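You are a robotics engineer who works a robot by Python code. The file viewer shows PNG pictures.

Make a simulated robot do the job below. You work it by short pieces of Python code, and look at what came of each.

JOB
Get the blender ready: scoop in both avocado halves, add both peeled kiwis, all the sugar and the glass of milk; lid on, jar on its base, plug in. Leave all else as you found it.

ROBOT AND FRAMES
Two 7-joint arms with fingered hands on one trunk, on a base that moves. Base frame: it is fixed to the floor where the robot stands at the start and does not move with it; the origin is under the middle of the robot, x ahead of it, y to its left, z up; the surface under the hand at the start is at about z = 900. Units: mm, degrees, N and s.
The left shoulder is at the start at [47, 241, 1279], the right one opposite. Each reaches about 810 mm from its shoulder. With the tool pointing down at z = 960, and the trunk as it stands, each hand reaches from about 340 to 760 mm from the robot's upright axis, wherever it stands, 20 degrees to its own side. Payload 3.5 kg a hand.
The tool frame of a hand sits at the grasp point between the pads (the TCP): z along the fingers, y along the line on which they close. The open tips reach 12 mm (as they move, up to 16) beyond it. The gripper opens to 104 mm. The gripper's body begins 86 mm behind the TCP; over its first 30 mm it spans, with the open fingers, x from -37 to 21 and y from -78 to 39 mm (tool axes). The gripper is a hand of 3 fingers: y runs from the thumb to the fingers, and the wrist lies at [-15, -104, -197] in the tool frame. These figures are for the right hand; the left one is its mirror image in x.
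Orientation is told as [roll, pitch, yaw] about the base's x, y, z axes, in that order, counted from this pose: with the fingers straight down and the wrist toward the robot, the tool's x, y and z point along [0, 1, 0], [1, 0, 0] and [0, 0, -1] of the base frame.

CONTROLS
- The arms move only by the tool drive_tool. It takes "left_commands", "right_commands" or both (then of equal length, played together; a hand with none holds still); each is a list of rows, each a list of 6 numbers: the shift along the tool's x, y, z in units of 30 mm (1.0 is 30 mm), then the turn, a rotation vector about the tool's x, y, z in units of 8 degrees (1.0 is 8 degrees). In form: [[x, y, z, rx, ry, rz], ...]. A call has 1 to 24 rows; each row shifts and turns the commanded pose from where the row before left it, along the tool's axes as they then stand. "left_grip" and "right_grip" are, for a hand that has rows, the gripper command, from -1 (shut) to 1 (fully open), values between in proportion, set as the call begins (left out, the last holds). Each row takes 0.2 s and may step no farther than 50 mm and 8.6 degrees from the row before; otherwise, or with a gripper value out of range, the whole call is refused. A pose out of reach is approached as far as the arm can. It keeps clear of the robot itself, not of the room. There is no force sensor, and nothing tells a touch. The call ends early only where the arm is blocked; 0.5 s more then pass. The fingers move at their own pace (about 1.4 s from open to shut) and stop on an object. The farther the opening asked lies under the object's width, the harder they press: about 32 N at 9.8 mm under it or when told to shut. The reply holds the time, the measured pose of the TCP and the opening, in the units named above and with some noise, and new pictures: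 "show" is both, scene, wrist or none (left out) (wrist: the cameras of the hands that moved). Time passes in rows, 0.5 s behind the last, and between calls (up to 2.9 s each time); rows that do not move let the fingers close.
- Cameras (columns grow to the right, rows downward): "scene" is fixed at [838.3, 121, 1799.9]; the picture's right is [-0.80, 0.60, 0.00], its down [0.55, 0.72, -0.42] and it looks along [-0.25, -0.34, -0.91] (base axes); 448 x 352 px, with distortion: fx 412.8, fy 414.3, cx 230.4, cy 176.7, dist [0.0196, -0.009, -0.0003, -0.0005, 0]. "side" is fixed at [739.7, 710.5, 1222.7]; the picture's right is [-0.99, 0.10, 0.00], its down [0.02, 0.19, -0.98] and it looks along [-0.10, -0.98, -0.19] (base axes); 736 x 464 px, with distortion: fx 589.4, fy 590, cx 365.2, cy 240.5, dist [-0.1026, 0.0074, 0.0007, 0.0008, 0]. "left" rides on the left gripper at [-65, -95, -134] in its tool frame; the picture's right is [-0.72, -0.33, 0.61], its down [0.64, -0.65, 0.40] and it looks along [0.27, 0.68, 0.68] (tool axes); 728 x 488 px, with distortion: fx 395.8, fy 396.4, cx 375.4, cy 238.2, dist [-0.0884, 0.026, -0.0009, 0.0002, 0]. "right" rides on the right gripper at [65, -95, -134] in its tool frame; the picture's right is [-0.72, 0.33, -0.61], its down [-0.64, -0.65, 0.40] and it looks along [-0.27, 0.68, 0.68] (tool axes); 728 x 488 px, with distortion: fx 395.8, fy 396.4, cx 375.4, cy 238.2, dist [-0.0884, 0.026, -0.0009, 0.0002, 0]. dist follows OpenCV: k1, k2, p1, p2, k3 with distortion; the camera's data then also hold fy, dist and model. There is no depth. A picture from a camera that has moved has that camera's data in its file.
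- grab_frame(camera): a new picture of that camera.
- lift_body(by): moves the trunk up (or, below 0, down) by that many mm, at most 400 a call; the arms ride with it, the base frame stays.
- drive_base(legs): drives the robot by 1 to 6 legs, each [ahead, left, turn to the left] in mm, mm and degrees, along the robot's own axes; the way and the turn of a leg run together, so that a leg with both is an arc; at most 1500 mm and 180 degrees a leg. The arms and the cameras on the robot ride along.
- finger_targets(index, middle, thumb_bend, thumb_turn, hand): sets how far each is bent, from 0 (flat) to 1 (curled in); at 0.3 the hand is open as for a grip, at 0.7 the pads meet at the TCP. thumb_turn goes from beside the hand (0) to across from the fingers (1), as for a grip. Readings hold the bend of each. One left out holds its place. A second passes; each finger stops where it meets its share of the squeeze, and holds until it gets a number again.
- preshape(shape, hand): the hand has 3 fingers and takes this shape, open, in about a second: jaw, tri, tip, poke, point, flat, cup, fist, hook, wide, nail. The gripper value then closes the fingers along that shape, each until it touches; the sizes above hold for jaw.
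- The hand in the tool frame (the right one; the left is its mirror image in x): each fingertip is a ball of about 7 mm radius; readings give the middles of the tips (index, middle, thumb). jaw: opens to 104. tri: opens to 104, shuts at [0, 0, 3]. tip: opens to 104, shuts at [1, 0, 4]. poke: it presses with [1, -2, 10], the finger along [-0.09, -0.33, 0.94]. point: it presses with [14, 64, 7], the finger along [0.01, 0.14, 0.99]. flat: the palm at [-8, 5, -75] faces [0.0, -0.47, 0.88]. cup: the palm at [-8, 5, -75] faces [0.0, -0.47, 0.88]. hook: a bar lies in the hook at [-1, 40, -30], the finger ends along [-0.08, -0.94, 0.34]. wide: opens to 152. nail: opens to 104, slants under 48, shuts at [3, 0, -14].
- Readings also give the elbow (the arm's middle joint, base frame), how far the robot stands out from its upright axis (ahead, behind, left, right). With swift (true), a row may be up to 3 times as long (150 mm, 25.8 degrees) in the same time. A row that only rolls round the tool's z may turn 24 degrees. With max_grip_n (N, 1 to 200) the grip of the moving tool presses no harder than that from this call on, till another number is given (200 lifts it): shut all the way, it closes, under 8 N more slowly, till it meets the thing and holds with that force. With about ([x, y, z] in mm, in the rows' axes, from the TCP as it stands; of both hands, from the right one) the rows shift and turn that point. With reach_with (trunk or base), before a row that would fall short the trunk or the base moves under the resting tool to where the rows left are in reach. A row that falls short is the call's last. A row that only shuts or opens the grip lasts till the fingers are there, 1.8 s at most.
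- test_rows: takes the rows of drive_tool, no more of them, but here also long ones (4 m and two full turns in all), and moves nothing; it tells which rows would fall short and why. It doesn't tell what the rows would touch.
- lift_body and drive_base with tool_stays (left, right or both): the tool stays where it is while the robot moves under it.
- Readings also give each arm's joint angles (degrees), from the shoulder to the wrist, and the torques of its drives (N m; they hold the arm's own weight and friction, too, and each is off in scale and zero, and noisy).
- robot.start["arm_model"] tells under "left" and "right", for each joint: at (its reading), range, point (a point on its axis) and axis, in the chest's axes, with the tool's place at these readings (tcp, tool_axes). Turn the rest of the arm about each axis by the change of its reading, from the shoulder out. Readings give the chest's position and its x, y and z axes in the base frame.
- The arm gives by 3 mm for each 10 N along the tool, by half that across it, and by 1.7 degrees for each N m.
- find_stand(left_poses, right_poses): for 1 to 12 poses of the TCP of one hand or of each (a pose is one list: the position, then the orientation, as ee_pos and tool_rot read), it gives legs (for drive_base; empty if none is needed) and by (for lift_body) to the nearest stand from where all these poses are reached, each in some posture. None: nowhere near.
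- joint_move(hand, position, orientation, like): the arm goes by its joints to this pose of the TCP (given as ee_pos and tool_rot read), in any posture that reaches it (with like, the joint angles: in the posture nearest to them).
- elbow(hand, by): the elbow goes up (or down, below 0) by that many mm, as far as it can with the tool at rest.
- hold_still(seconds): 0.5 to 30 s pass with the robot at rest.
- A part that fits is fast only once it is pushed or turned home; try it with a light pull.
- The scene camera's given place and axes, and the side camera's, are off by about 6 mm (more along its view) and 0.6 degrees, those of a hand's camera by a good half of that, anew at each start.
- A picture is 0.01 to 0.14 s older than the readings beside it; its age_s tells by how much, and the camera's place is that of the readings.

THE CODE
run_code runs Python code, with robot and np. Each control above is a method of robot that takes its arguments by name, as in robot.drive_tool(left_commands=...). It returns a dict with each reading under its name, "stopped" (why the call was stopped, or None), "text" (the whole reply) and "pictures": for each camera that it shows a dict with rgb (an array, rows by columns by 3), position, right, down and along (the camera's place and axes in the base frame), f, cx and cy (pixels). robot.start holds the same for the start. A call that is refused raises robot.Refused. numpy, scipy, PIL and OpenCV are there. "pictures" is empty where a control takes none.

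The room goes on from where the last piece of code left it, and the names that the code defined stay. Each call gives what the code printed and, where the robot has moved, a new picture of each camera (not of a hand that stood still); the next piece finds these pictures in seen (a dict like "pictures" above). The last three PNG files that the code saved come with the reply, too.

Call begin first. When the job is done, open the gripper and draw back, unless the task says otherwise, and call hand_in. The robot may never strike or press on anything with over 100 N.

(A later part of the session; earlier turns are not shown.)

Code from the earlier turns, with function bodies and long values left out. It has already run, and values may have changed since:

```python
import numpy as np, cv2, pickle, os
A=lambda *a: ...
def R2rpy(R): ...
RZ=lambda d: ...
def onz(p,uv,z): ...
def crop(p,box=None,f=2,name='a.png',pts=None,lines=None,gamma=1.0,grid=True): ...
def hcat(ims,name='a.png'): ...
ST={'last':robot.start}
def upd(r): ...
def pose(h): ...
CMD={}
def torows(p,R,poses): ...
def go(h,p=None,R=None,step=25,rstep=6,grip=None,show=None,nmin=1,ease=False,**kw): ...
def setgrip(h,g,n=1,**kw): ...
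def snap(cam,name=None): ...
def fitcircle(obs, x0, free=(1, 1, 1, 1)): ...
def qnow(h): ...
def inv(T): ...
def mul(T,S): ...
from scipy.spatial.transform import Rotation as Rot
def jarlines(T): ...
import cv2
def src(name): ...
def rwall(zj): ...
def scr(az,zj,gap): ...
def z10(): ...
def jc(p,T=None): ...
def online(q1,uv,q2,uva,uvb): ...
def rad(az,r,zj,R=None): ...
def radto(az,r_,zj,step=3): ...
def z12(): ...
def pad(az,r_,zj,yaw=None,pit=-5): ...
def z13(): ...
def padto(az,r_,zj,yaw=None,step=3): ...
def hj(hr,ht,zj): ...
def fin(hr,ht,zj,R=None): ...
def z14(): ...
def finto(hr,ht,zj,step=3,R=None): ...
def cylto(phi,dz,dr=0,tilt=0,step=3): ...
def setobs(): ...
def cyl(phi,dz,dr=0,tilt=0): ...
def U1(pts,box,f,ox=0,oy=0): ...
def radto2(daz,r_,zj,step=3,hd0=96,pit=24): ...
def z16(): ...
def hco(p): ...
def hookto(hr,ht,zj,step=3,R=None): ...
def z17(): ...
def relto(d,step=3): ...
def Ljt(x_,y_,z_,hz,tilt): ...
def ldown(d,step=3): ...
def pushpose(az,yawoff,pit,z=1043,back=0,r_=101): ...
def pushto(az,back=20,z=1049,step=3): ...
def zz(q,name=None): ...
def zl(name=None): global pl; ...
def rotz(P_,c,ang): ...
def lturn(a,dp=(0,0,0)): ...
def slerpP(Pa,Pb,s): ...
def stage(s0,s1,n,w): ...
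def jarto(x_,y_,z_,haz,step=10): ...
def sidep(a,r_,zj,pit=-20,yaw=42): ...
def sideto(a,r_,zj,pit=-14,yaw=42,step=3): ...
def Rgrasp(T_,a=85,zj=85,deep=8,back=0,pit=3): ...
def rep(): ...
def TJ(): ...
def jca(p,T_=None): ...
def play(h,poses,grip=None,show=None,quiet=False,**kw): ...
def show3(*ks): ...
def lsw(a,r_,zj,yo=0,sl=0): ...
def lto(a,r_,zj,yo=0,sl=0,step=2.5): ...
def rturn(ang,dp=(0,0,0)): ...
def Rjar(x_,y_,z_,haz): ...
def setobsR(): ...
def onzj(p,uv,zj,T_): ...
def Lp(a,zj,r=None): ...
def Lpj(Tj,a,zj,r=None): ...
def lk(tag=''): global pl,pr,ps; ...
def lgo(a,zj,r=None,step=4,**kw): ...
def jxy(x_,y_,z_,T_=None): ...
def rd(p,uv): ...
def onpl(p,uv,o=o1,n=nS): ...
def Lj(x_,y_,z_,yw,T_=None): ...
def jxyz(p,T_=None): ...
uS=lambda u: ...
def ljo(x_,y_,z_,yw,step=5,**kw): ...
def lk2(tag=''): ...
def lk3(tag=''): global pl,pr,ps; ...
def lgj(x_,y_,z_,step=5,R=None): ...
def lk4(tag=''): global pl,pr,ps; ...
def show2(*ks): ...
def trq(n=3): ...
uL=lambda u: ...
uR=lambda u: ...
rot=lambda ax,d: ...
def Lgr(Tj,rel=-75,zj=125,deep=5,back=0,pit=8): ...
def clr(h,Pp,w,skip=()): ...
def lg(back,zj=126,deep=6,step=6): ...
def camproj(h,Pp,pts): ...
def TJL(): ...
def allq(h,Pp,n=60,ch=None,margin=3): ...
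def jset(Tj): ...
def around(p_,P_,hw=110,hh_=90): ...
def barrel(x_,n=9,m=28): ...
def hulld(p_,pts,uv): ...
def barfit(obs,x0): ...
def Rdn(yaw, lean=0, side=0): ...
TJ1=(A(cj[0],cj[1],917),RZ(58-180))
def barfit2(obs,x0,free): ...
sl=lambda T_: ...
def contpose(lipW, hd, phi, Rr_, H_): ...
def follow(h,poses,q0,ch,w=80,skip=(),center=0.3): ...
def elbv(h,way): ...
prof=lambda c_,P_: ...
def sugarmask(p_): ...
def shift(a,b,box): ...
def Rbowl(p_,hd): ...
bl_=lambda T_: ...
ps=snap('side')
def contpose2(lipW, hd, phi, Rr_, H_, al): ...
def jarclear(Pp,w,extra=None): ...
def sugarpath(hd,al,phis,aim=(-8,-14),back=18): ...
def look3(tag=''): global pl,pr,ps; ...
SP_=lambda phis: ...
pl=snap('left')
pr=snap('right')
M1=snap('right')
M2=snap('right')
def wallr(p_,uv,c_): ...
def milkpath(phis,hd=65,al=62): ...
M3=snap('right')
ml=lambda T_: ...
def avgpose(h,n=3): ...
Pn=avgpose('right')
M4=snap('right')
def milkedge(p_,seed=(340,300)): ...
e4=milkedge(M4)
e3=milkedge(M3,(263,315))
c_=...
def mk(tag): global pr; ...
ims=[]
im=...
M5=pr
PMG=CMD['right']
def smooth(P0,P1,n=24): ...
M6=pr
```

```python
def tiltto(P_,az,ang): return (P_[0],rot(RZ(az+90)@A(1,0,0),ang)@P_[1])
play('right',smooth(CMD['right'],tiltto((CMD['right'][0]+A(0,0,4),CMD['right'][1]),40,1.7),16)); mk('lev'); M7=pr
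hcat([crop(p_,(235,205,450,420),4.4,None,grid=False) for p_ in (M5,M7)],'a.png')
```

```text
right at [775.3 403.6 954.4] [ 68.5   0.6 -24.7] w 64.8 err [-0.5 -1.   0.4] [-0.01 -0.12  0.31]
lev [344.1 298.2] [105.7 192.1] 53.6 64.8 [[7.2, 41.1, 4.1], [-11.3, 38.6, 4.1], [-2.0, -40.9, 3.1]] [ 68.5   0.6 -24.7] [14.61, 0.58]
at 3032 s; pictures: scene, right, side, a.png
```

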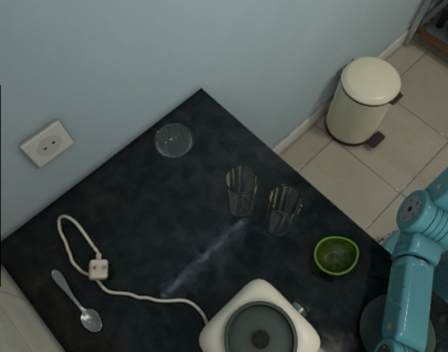

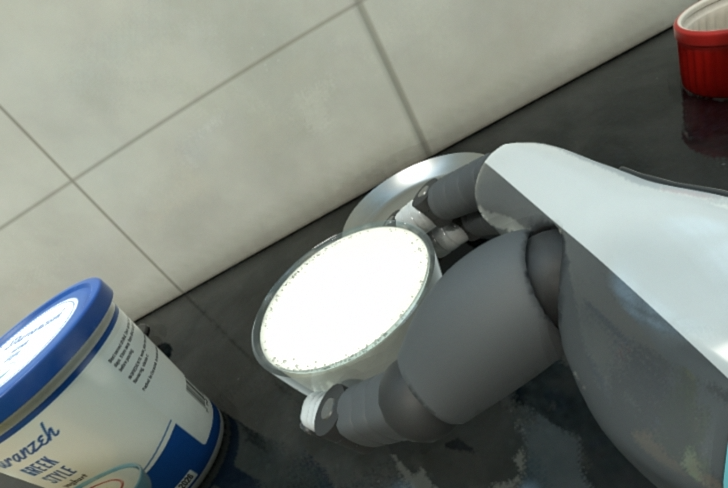

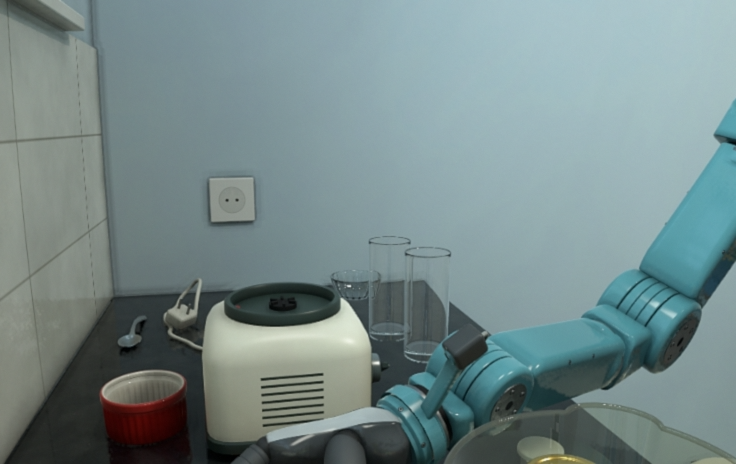

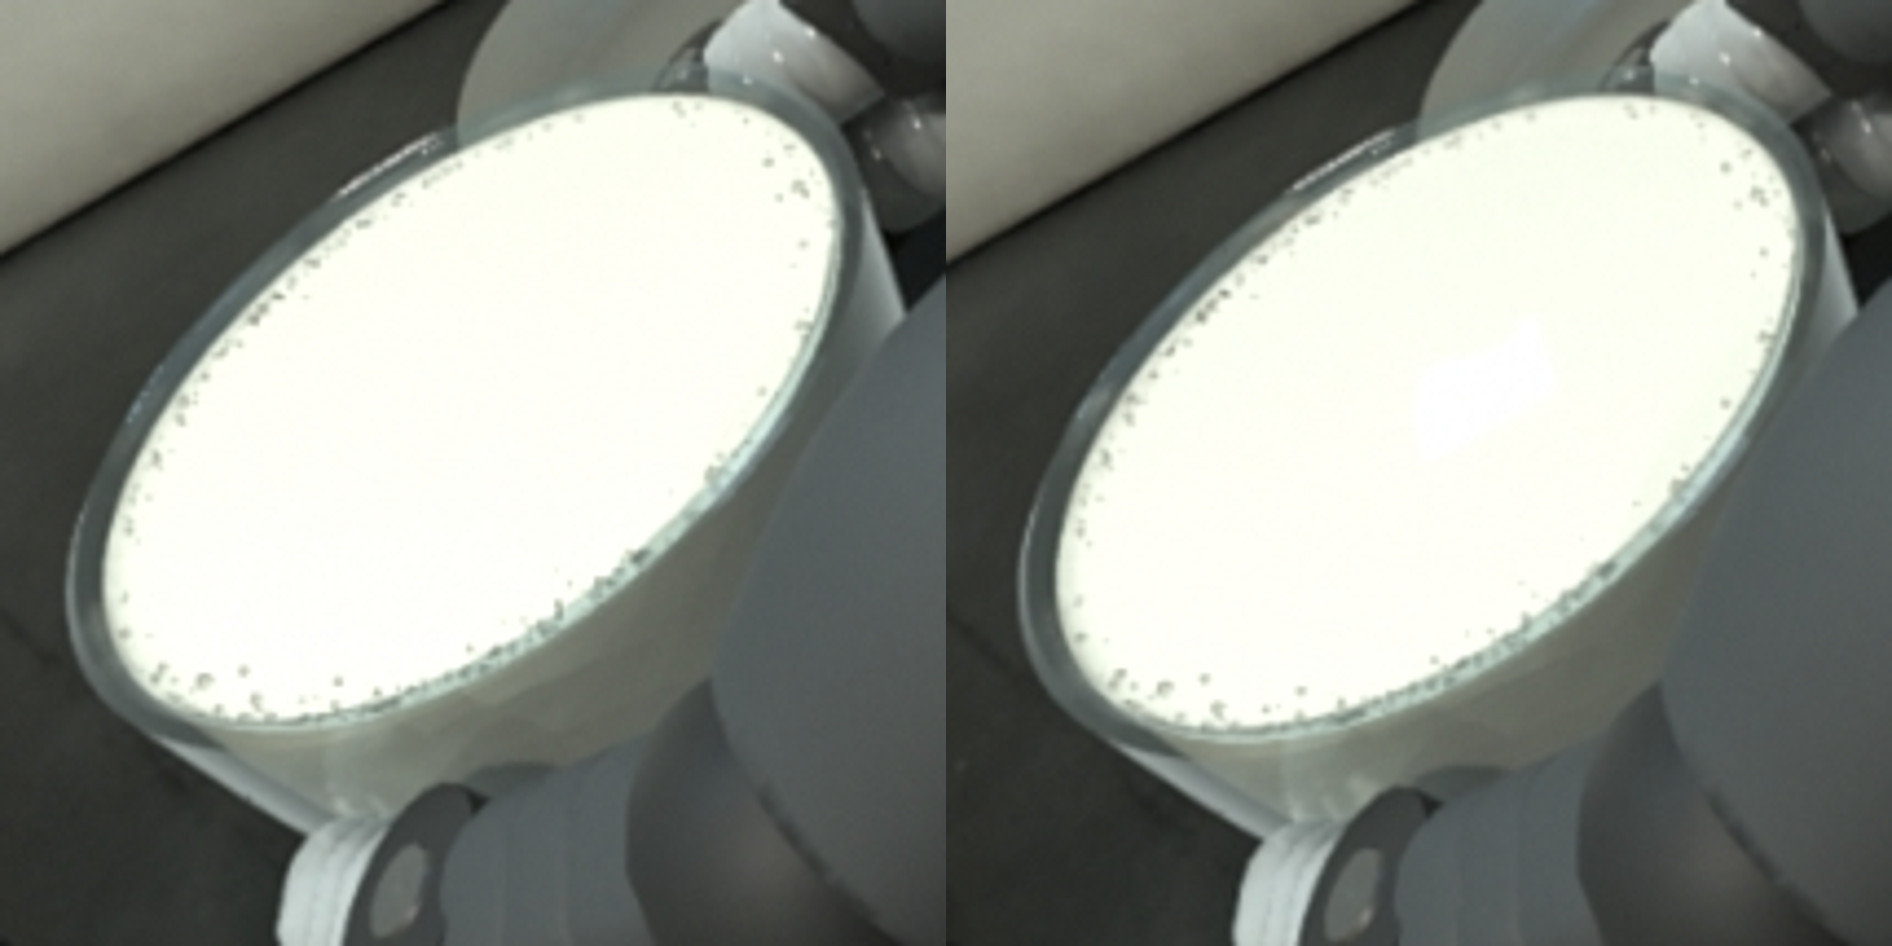

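```python
Pc=CMD['right']; MinR=mul(inv(Pc),(Pc[0]+RZ(65)@A(1.5,0,-44.3),RZ(65)))
def Rglass(p_,hd=65): return mul((A(p_),RZ(hd)),inv(MinR))
g0_=mul(Pc,MinR)[0]; print(g0_)
ims=[]
for z_ in (965,1035,1105):
    play('right',smooth(CMD['right'],Rglass((g0_[0],g0_[1],z_)),24)); mk(z_); ims.append(crop(pr,(235,205,450,420),3,None,grid=False))
hcat(ims,'a.png'); print(qnow('right').round())
```

```text
[776.44 405.96 909.7 ]
right at [ 776.3  403.5 1009.2] [ 68.5   0.6 -24.7] w 64.8 err [ 0.5 -1.1 -0.1] [-0.01 -0.12  0.31]
965 [344.6 298.8] [107.6 192.2] 53.5 64.8 [[7.2, 41.1, 4.1], [-11.3, 38.6, 4.1], [-2.0, -40.9, 3.1]] [ 68.5   0.6 -24.7] [15.14, 0.43]
right at [ 775.6  405.1 1079.8] [ 68.6   0.6 -24.7] w 64.8 err [-0.2  0.5  0.5] [ 0.08 -0.17  0.31]
1035 [344.8 298.3] [106.9 192.4] 53.6 64.8 [[7.2, 41.1, 4.1], [-11.3, 38.6, 4.1], [-2.0, -40.9, 3.1]] [ 68.6   0.6 -24.7] [14.46, 0.78]
right at [ 774.9  403.5 1149.2] [ 68.6   0.6 -24.7] w 64.6 err [-0.9 -1.1 -0.1] [ 0.08 -0.17  0.31]
1105 [345.1 299.2] [110.1 193.6] 52.7 64.6 [[7.2, 41.1, 4.1], [-11.3, 38.6, 4.1], [-2.0, -40.9, 3.1]] [ 68.6   0.6 -24.7] [15.79, 1.07]
[ 46.  15. -17.  93.  11. -58.  92.]
at 3047 s; pictures: scene, right, side, a.png
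```

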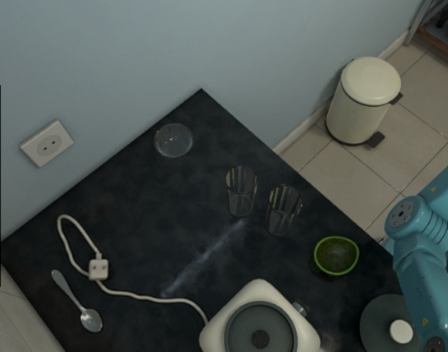

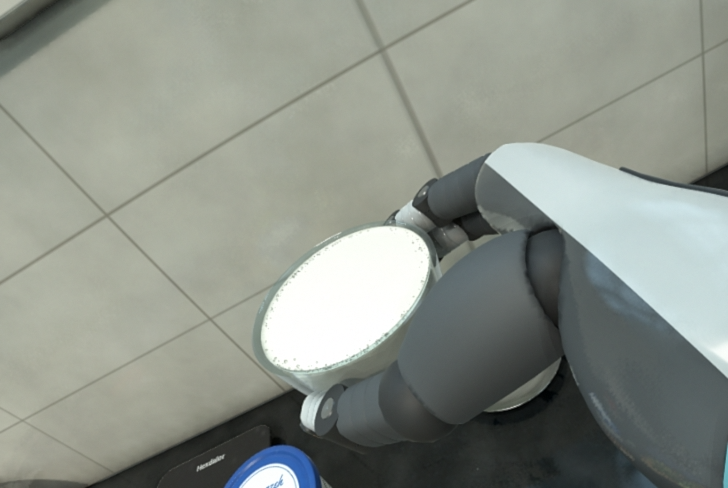

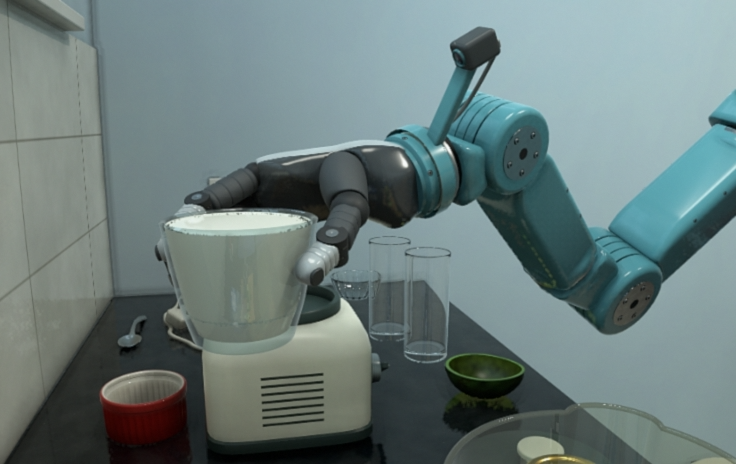

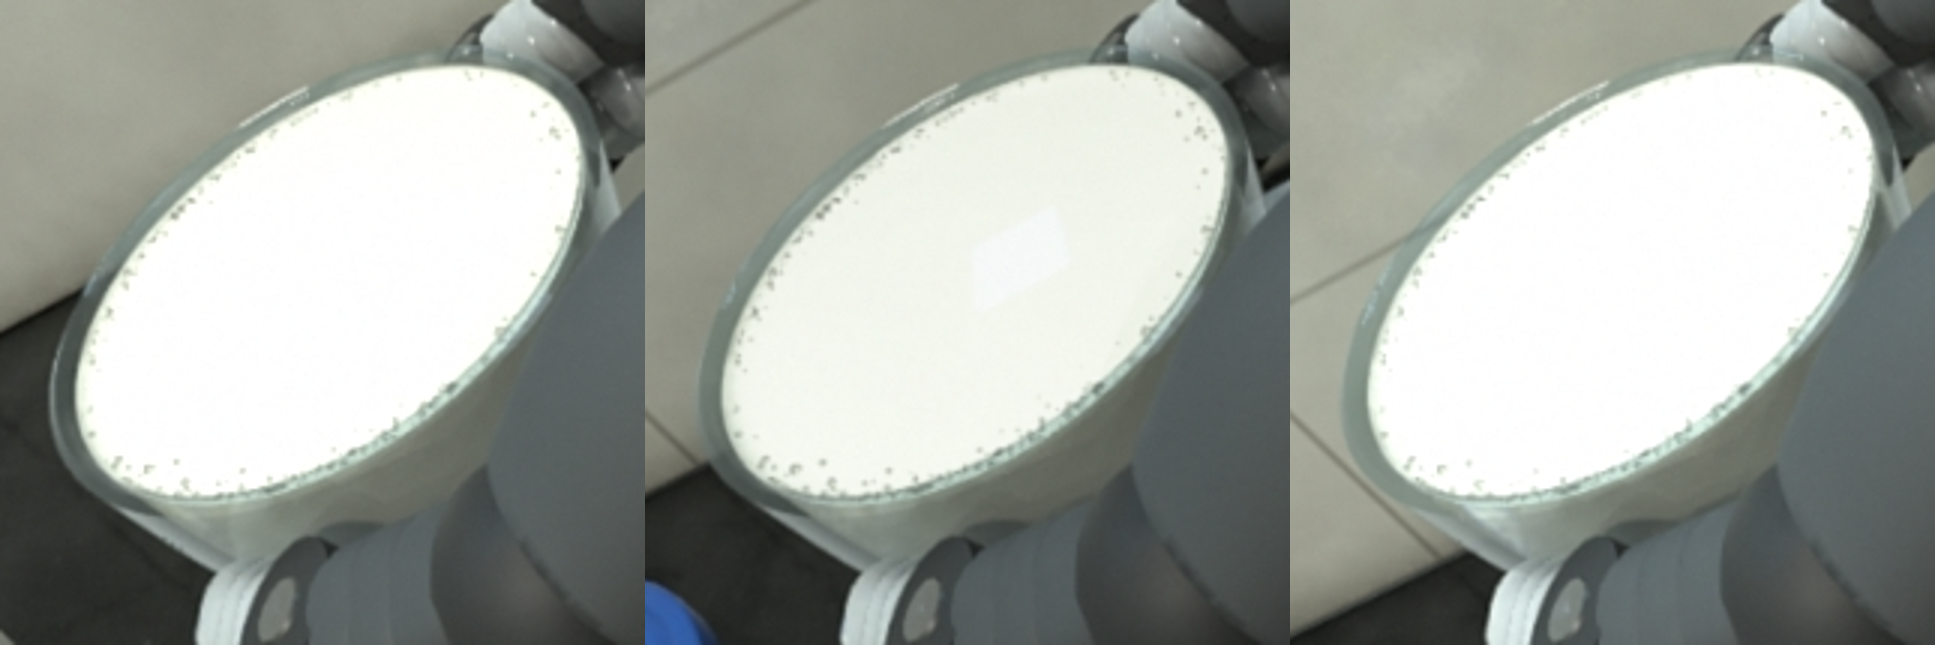

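```python
import time
for n in ['milkpath','Rglass','mk','look3','smooth','play','contpose2','tiltto']:
    try: print(src(n))
    except Exception as e: print(n,e)
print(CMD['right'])
```

```text
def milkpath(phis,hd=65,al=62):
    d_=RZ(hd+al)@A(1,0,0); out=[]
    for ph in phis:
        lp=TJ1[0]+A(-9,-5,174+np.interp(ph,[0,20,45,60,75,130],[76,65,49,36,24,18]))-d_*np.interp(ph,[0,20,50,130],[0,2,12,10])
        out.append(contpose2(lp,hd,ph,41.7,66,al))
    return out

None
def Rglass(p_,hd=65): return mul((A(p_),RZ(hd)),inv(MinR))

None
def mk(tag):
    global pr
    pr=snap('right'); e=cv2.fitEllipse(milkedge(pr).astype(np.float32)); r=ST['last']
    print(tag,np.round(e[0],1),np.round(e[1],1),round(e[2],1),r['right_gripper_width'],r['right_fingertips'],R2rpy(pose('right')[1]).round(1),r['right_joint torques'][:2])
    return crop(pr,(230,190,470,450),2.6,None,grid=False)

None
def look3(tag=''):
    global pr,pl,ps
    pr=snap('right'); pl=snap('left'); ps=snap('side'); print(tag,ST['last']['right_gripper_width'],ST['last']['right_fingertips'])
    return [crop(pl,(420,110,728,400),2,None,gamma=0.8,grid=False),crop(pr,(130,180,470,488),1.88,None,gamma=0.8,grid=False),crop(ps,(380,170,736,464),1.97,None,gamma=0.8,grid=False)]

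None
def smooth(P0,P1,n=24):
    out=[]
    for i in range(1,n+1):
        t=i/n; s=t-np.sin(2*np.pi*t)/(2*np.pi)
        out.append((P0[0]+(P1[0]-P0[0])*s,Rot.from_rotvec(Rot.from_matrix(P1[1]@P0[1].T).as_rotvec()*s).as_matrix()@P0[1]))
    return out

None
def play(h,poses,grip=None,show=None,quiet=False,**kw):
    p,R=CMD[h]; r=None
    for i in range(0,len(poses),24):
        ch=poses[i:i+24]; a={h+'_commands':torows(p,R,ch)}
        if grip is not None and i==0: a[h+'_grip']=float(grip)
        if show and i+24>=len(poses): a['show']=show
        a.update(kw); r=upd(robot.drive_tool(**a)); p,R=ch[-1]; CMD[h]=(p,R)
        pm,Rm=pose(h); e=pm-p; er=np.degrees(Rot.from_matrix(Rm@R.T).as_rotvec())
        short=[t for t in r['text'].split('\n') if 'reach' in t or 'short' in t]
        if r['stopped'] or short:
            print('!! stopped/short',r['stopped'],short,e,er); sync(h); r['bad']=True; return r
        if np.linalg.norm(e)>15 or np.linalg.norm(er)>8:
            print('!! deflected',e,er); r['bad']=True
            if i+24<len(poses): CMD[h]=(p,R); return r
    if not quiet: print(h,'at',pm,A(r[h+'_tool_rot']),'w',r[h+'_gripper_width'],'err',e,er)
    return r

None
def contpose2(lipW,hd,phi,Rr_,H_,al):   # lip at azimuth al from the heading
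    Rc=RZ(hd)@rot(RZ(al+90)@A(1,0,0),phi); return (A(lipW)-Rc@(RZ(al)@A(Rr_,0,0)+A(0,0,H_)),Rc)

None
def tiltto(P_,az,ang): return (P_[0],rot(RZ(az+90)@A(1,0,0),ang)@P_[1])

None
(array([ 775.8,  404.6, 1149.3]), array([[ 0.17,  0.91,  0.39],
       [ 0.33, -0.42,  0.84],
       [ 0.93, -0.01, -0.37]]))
at 3047 s; pictures: none, as the robot has not moved
```

```python
g0=mul(CMD['right'],MinR); print(g0[0]); g1=milkpath([0])[0]; print(g1[0])
pa=g0[0]; pb=g1[0].copy(); pb[2]=1105
way=[pa+(pb-pa)*k/3 for k in (1,2,3)]
r=play('right',smooth(CMD['right'],Rglass(way[0]),24))
ims=[mk('a')]
r=play('right',smooth(CMD['right'],Rglass(way[1]),24))
ims.append(mk('b'))
hcat(ims,'a.png')
hcat(look3(),'b.png')
```

```text
[ 776.44  405.96 1105.  ]
[ 647.02  500.23 1101.  ]
right at [ 733.5  437.2 1149.7] [ 68.    0.7 -24.9] w 64.6 err [0.83 1.17 0.4 ] [-0.42  0.18  0.12]
a [346.5 301.7] [111.5 193.6] 52.8 64.6 [[7.2, 41.1, 4.1], [-11.3, 38.6, 4.1], [-2.0, -40.9, 3.1]] [ 68.    0.7 -24.9] [14.94, -0.27]
right at [ 689.4  469.1 1148.6] [ 68.    0.7 -24.9] w 64.6 err [-0.13  1.65 -0.7 ] [-0.42  0.18  0.12]
b [347.  300.9] [111.5 193.5] 52.9 64.6 [[7.2, 41.1, 4.1], [-11.3, 38.6, 4.1], [-2.0, -40.9, 3.1]] [ 68.    0.7 -24.9] [14.79, -0.73]
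 64.6 [[7.2, 41.1, 4.1], [-11.3, 38.6, 4.1], [-2.0, -40.9, 3.1]]
at 3057 s; pictures: scene, right, side, a.png, b.png
```

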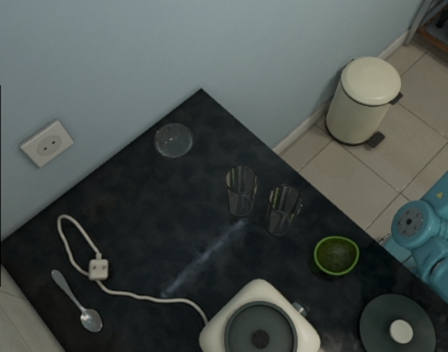

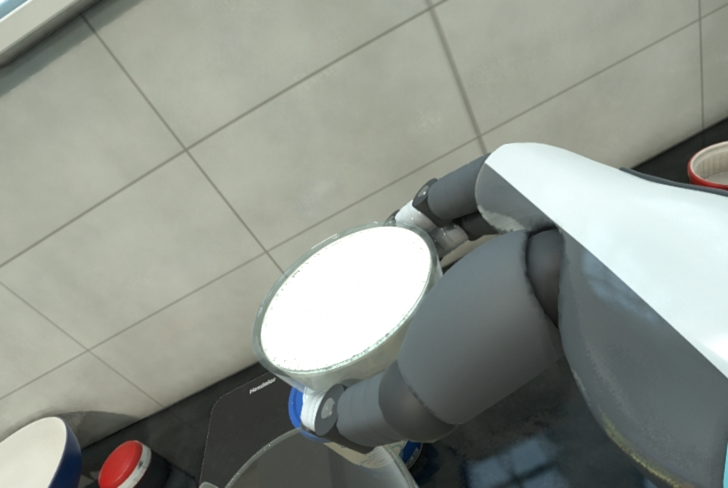

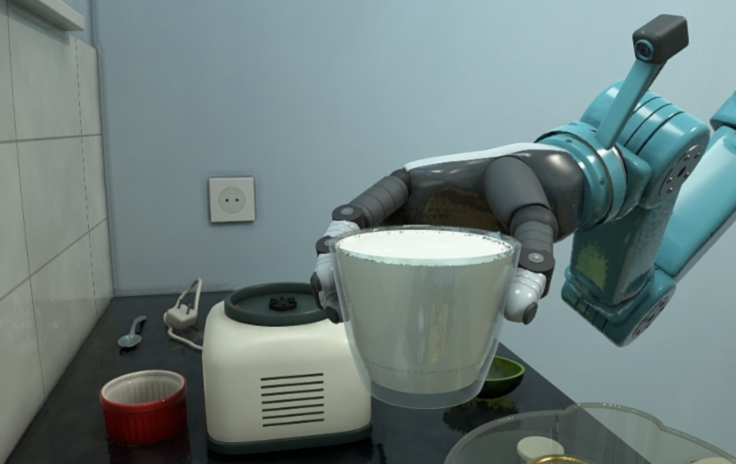

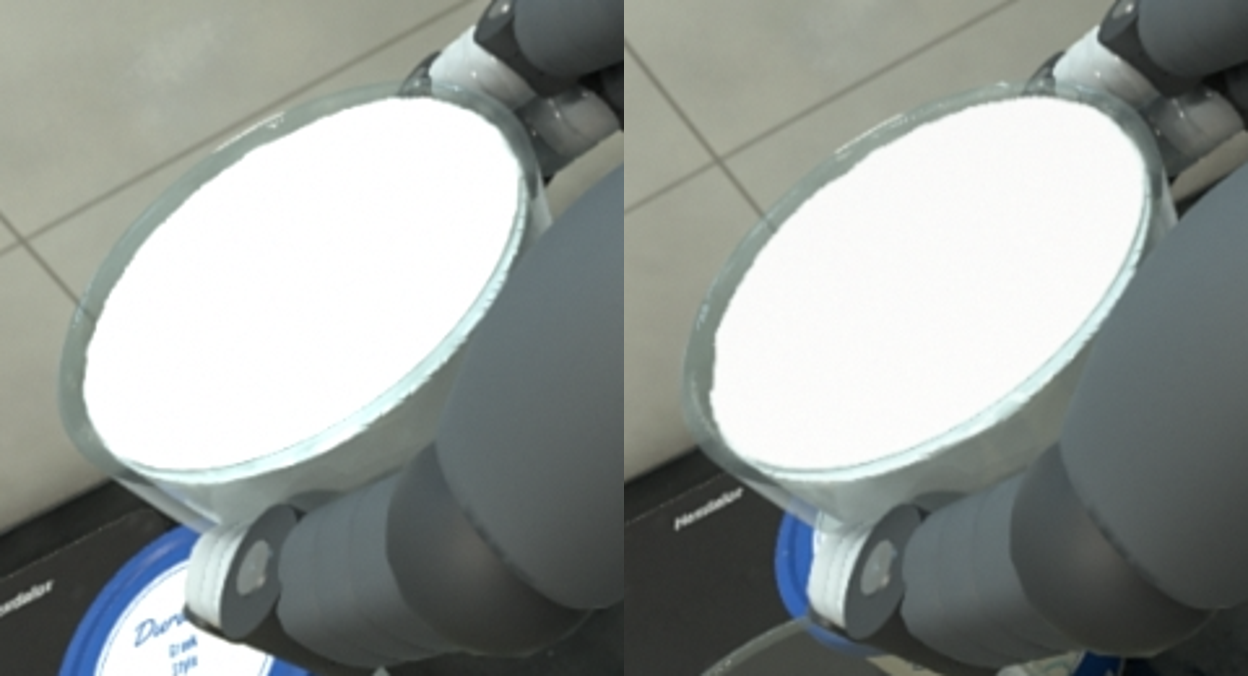

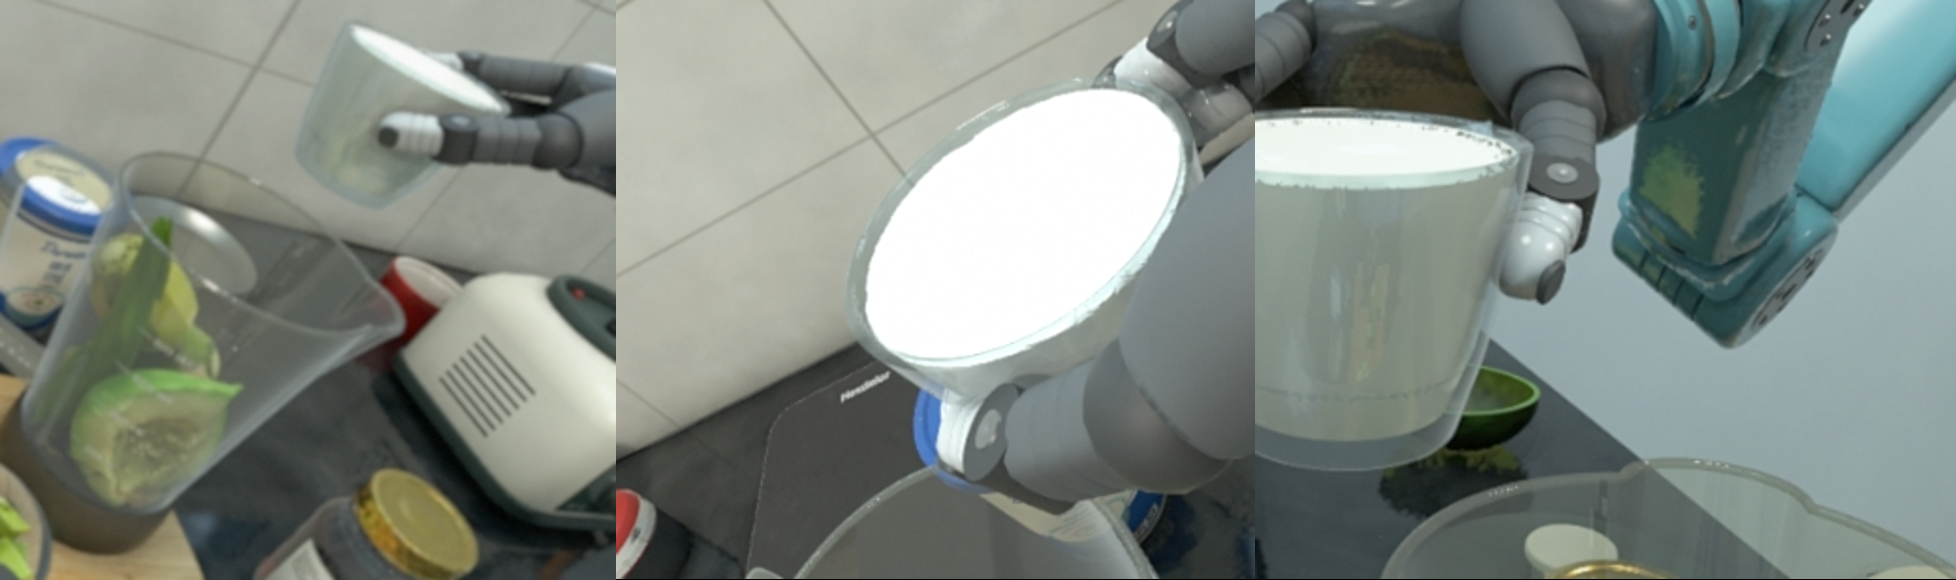

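```python
r=play('right',smooth(CMD['right'],Rglass((647.0,500.2,1102)),24))
hcat(look3(),'b.png')
print(src('jarlines')); print(src('glpts')); print(src('ml'))
im=crop(ps,(300,150,736,464),3,'a.png',lines=jarlines(TJ1),grid=False)
```

```text
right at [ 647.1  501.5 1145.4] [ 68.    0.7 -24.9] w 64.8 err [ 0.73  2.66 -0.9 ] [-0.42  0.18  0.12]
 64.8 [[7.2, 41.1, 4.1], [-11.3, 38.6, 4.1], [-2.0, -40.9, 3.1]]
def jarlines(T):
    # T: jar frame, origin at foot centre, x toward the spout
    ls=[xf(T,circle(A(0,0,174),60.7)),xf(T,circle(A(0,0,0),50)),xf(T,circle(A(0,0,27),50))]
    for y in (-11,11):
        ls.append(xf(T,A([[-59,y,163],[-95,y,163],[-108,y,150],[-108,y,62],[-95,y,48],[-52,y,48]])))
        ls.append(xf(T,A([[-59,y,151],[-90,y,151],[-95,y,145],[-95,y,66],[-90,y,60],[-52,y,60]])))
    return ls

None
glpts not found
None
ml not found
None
at 3063 s; pictures: scene, right, side, b.png, a.png
```

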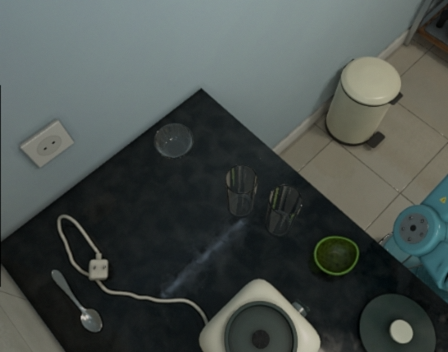

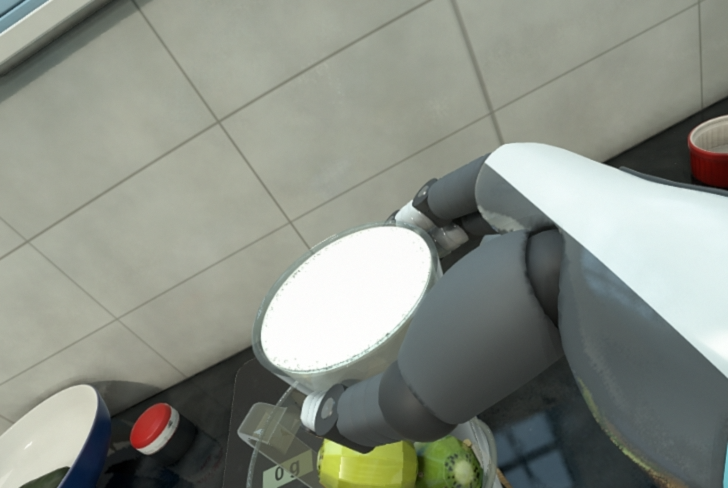

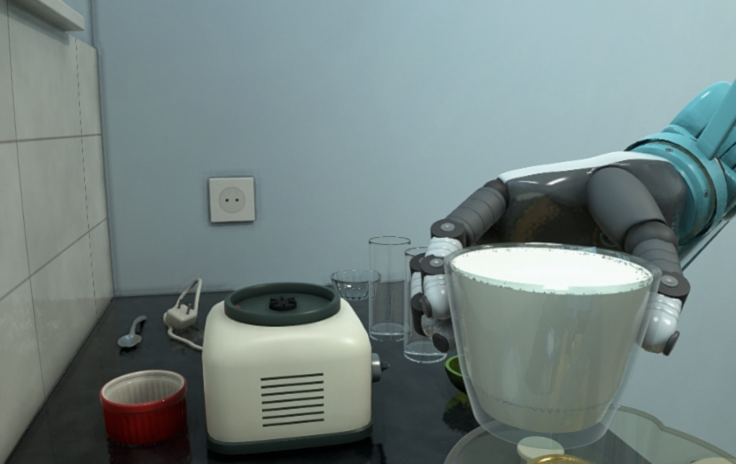

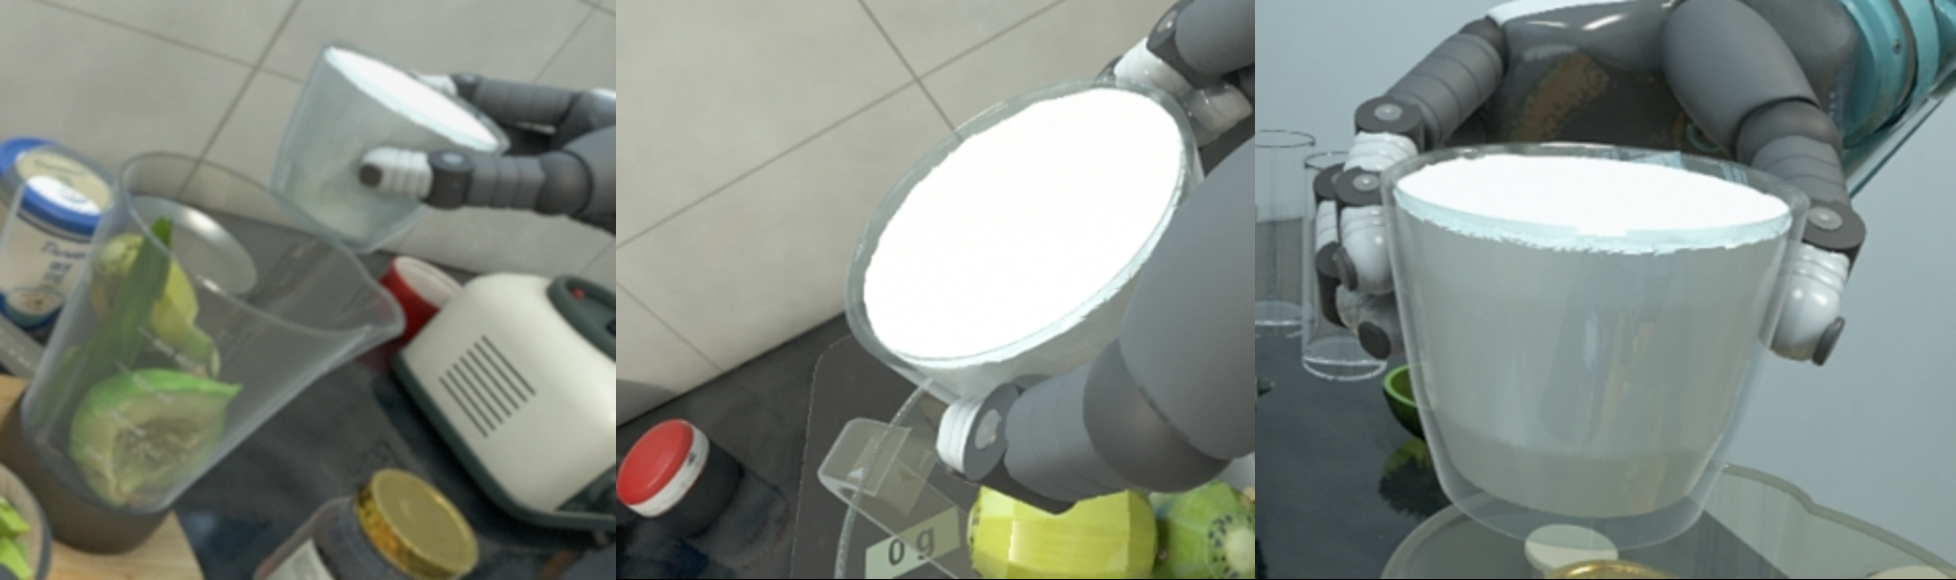

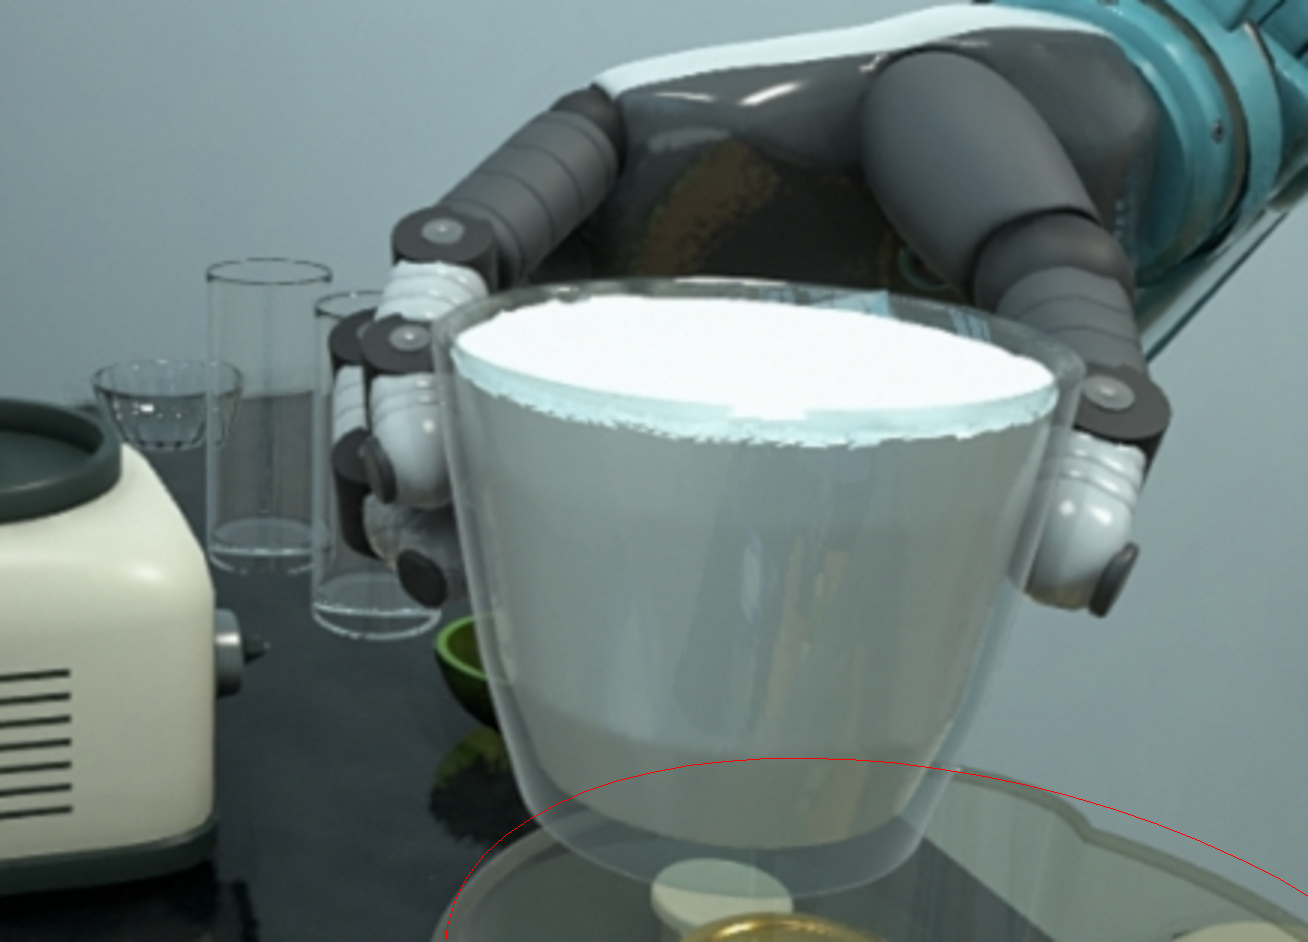

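```python
phis=np.concatenate([[1.0,3.0],np.linspace(5.5,58,22)])
way=[mul(c,inv(MinR)) for c in milkpath(phis)]
t=robot.test_rows(right_commands=torows(CMD['right'][0],CMD['right'][1],way)); print(t['text'][:300])
if 'short' not in t['text'] or 'no row' in t['text'].lower() or 'none' in t['text'].lower():
    r=play('right',way)
    hcat(look3(),'b.png')
    print(ST['last']['right_joint torques'])
```

```text
every row is in reach
right fingertips at the last pose, as now bent (base frame): [[681.0, 495.0, 1183.0], [683.0, 480.0, 1175.0], [627.0, 497.0, 1120.0]]
right at [ 652.1  492.4 1154. ] [ 31.7 -47.9  -8.3] w 64.7 err [-0.47  1.73  0.81] [-0.22  0.05  0.01]
 64.7 [[7.2, 41.1, 4.1], [-11.3, 38.6, 4.1], [-0.7, -40.8, 2.7]]
[13.13, -0.76, 4.74, 3.58, -1.19, 0.53, 0.13]
at 3068 s; pictures: scene, right, side, b.png
```

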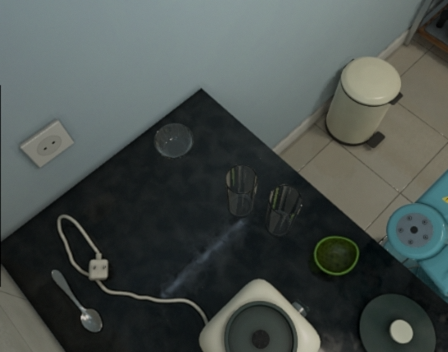

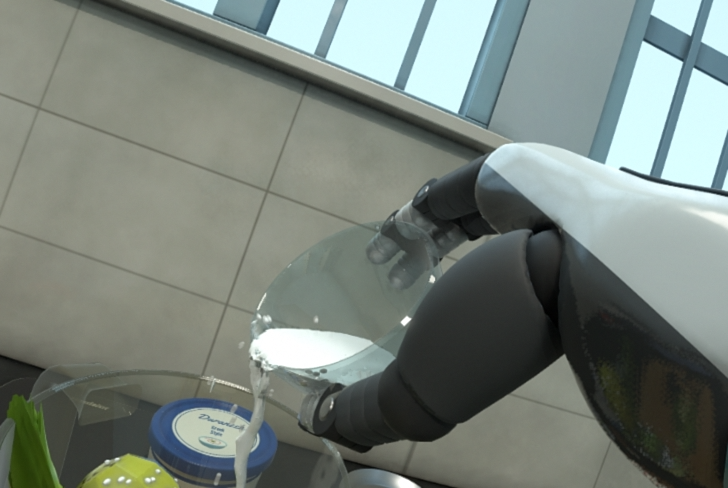

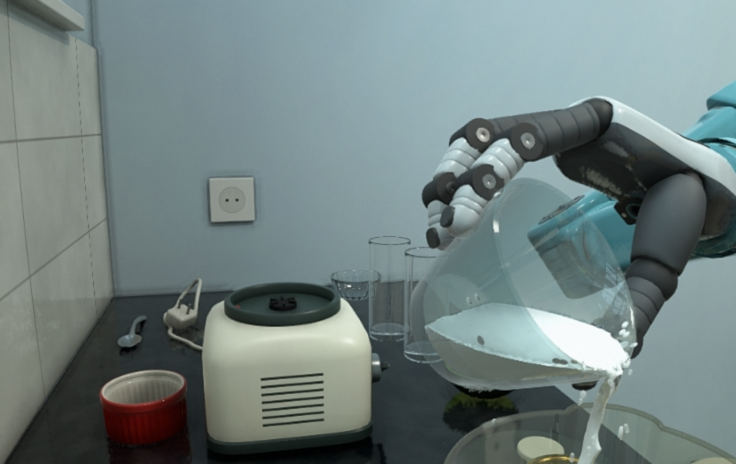

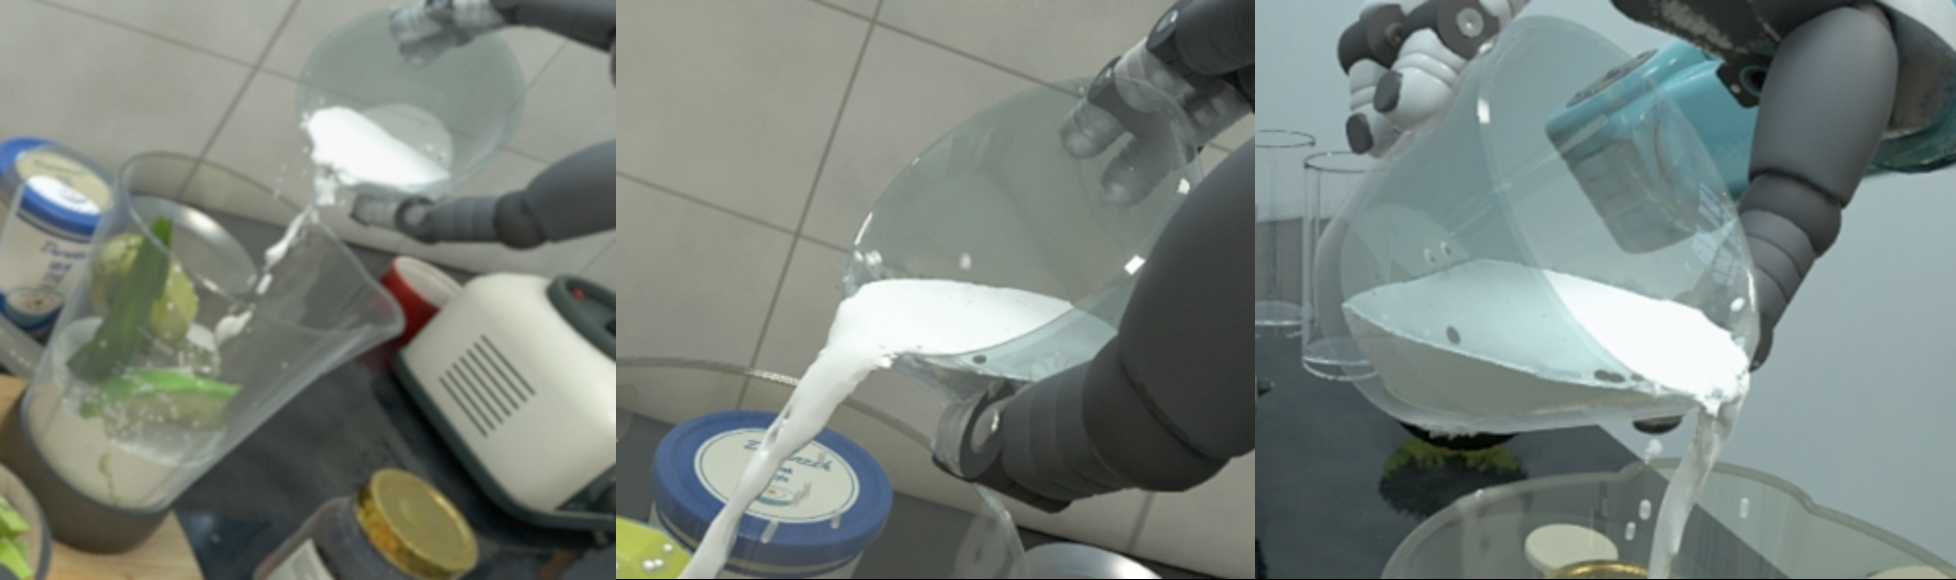

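```python
phis=np.linspace(60,118,24)
way=[mul(c,inv(MinR)) for c in milkpath(phis)]
t=robot.test_rows(right_commands=torows(CMD['right'][0],CMD['right'][1],way)); print(t['text'][:200])
if 'every row' in t['text']:
    r=play('right',way)
    upd(robot.hold_still(seconds=3))
    hcat(look3(),'b.png')
    print(ST['last']['right_joint torques'])
```

```text
every row is in reach
right fingertips at the last pose, as now bent (base frame): [[634.0, 557.0, 1185.0], [637.0, 541.0, 1192.0], [623.0, 502.0, 1124.0]]
right at [ 625.2  526.6 1157.9] [-69.3 -51.4  77.8] w 64.8 err [-1.42  1.49 -0.04] [-0.33  0.2   0.28]
 64.8 [[7.2, 41.1, 4.1], [-11.3, 38.6, 4.1], [-0.7, -40.8, 2.7]]
[13.37, -0.69, 5.25, 2.37, -1.18, -0.06, 0.05]
at 3080 s; pictures: scene, right, side, b.png
```

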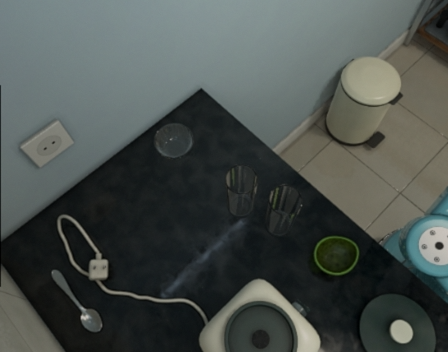

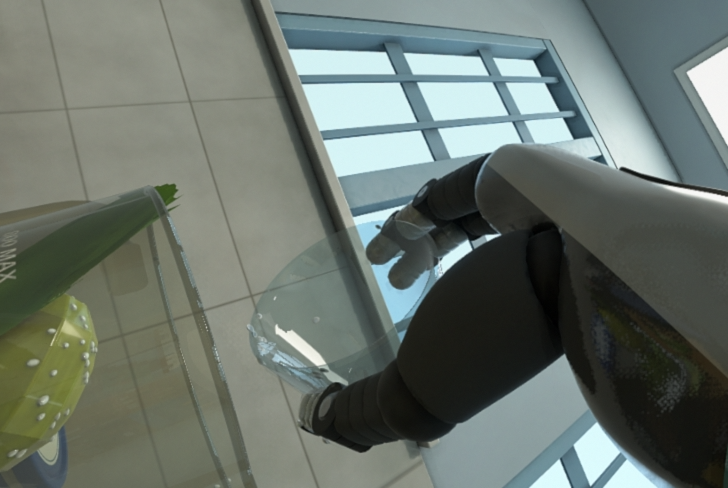

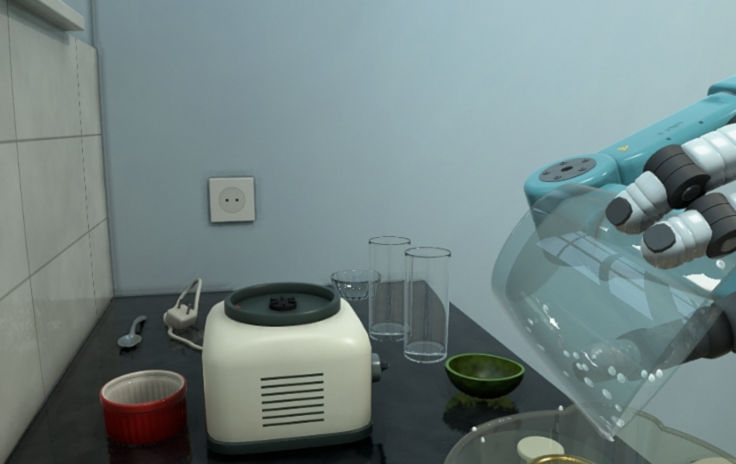

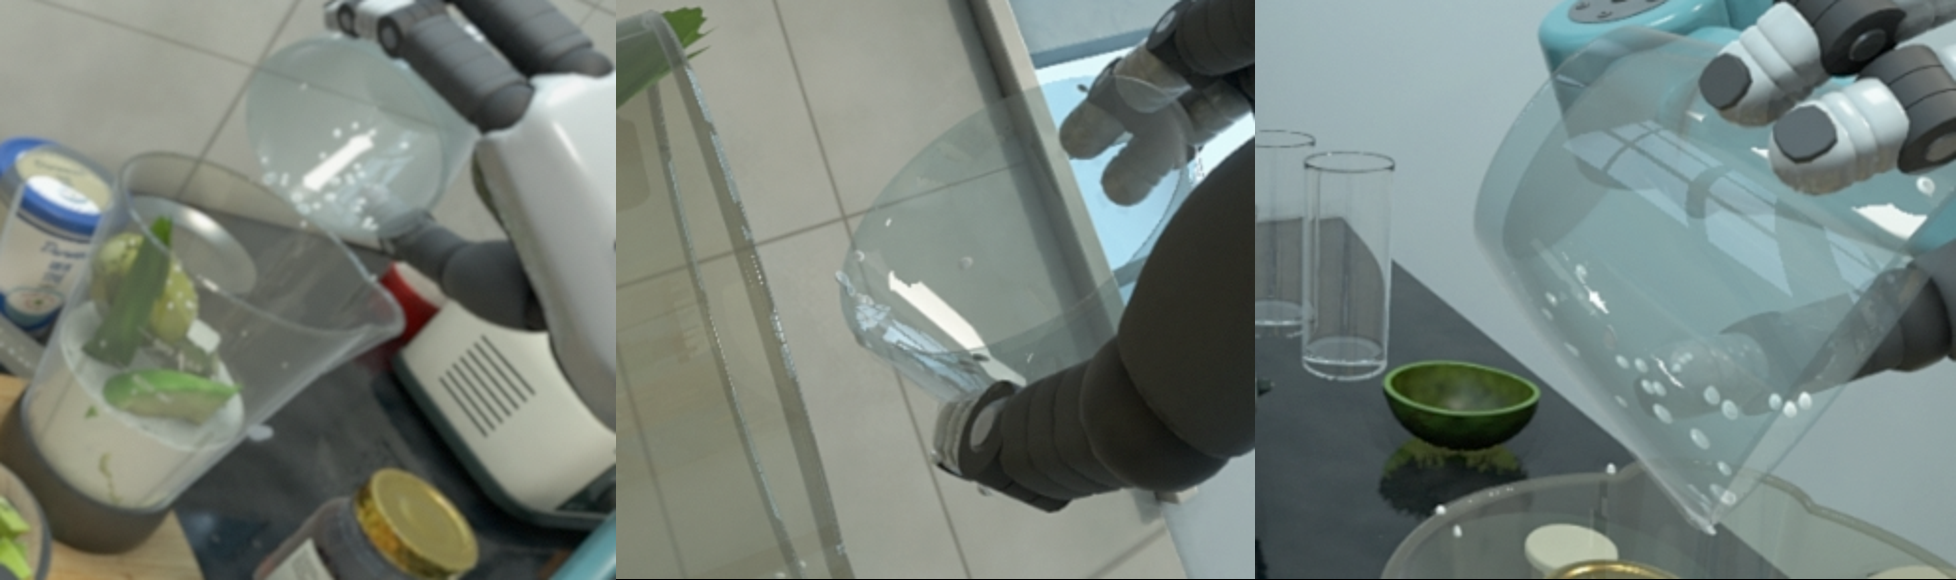

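```python
upd(robot.hold_still(seconds=2))
phis=np.linspace(113,5,24)
way=[mul(c,inv(MinR)) for c in milkpath(phis)]
r=play('right',way)
r=play('right',smooth(CMD['right'],Rglass((647.0,500.2,1110)),8))
hcat(look3(),'b.png')
crop(pl,(440,230,640,400),6,'a.png',grid=False)
print(onz(pl,(420+258/2,110+433/2),900))
```

```text
right at [ 646.5  498.9 1146.8] [ 65.8  -3.9 -24.6] w 64.7 err [-1.23  1.81  0.47] [-0.37 -0.06  0.33]
right at [ 646.2  500.4 1152.3] [ 67.8   0.7 -24.6] w 64.7 err [-0.17  1.56 -2.  ] [-0.61  0.26  0.42]
 64.7 [[7.2, 41.1, 4.1], [-11.3, 38.6, 4.1], [-0.7, -40.8, 2.7]]
[715.8  371.82 900.  ]
at 3093 s; pictures: scene, right, side, b.png, a.png
```

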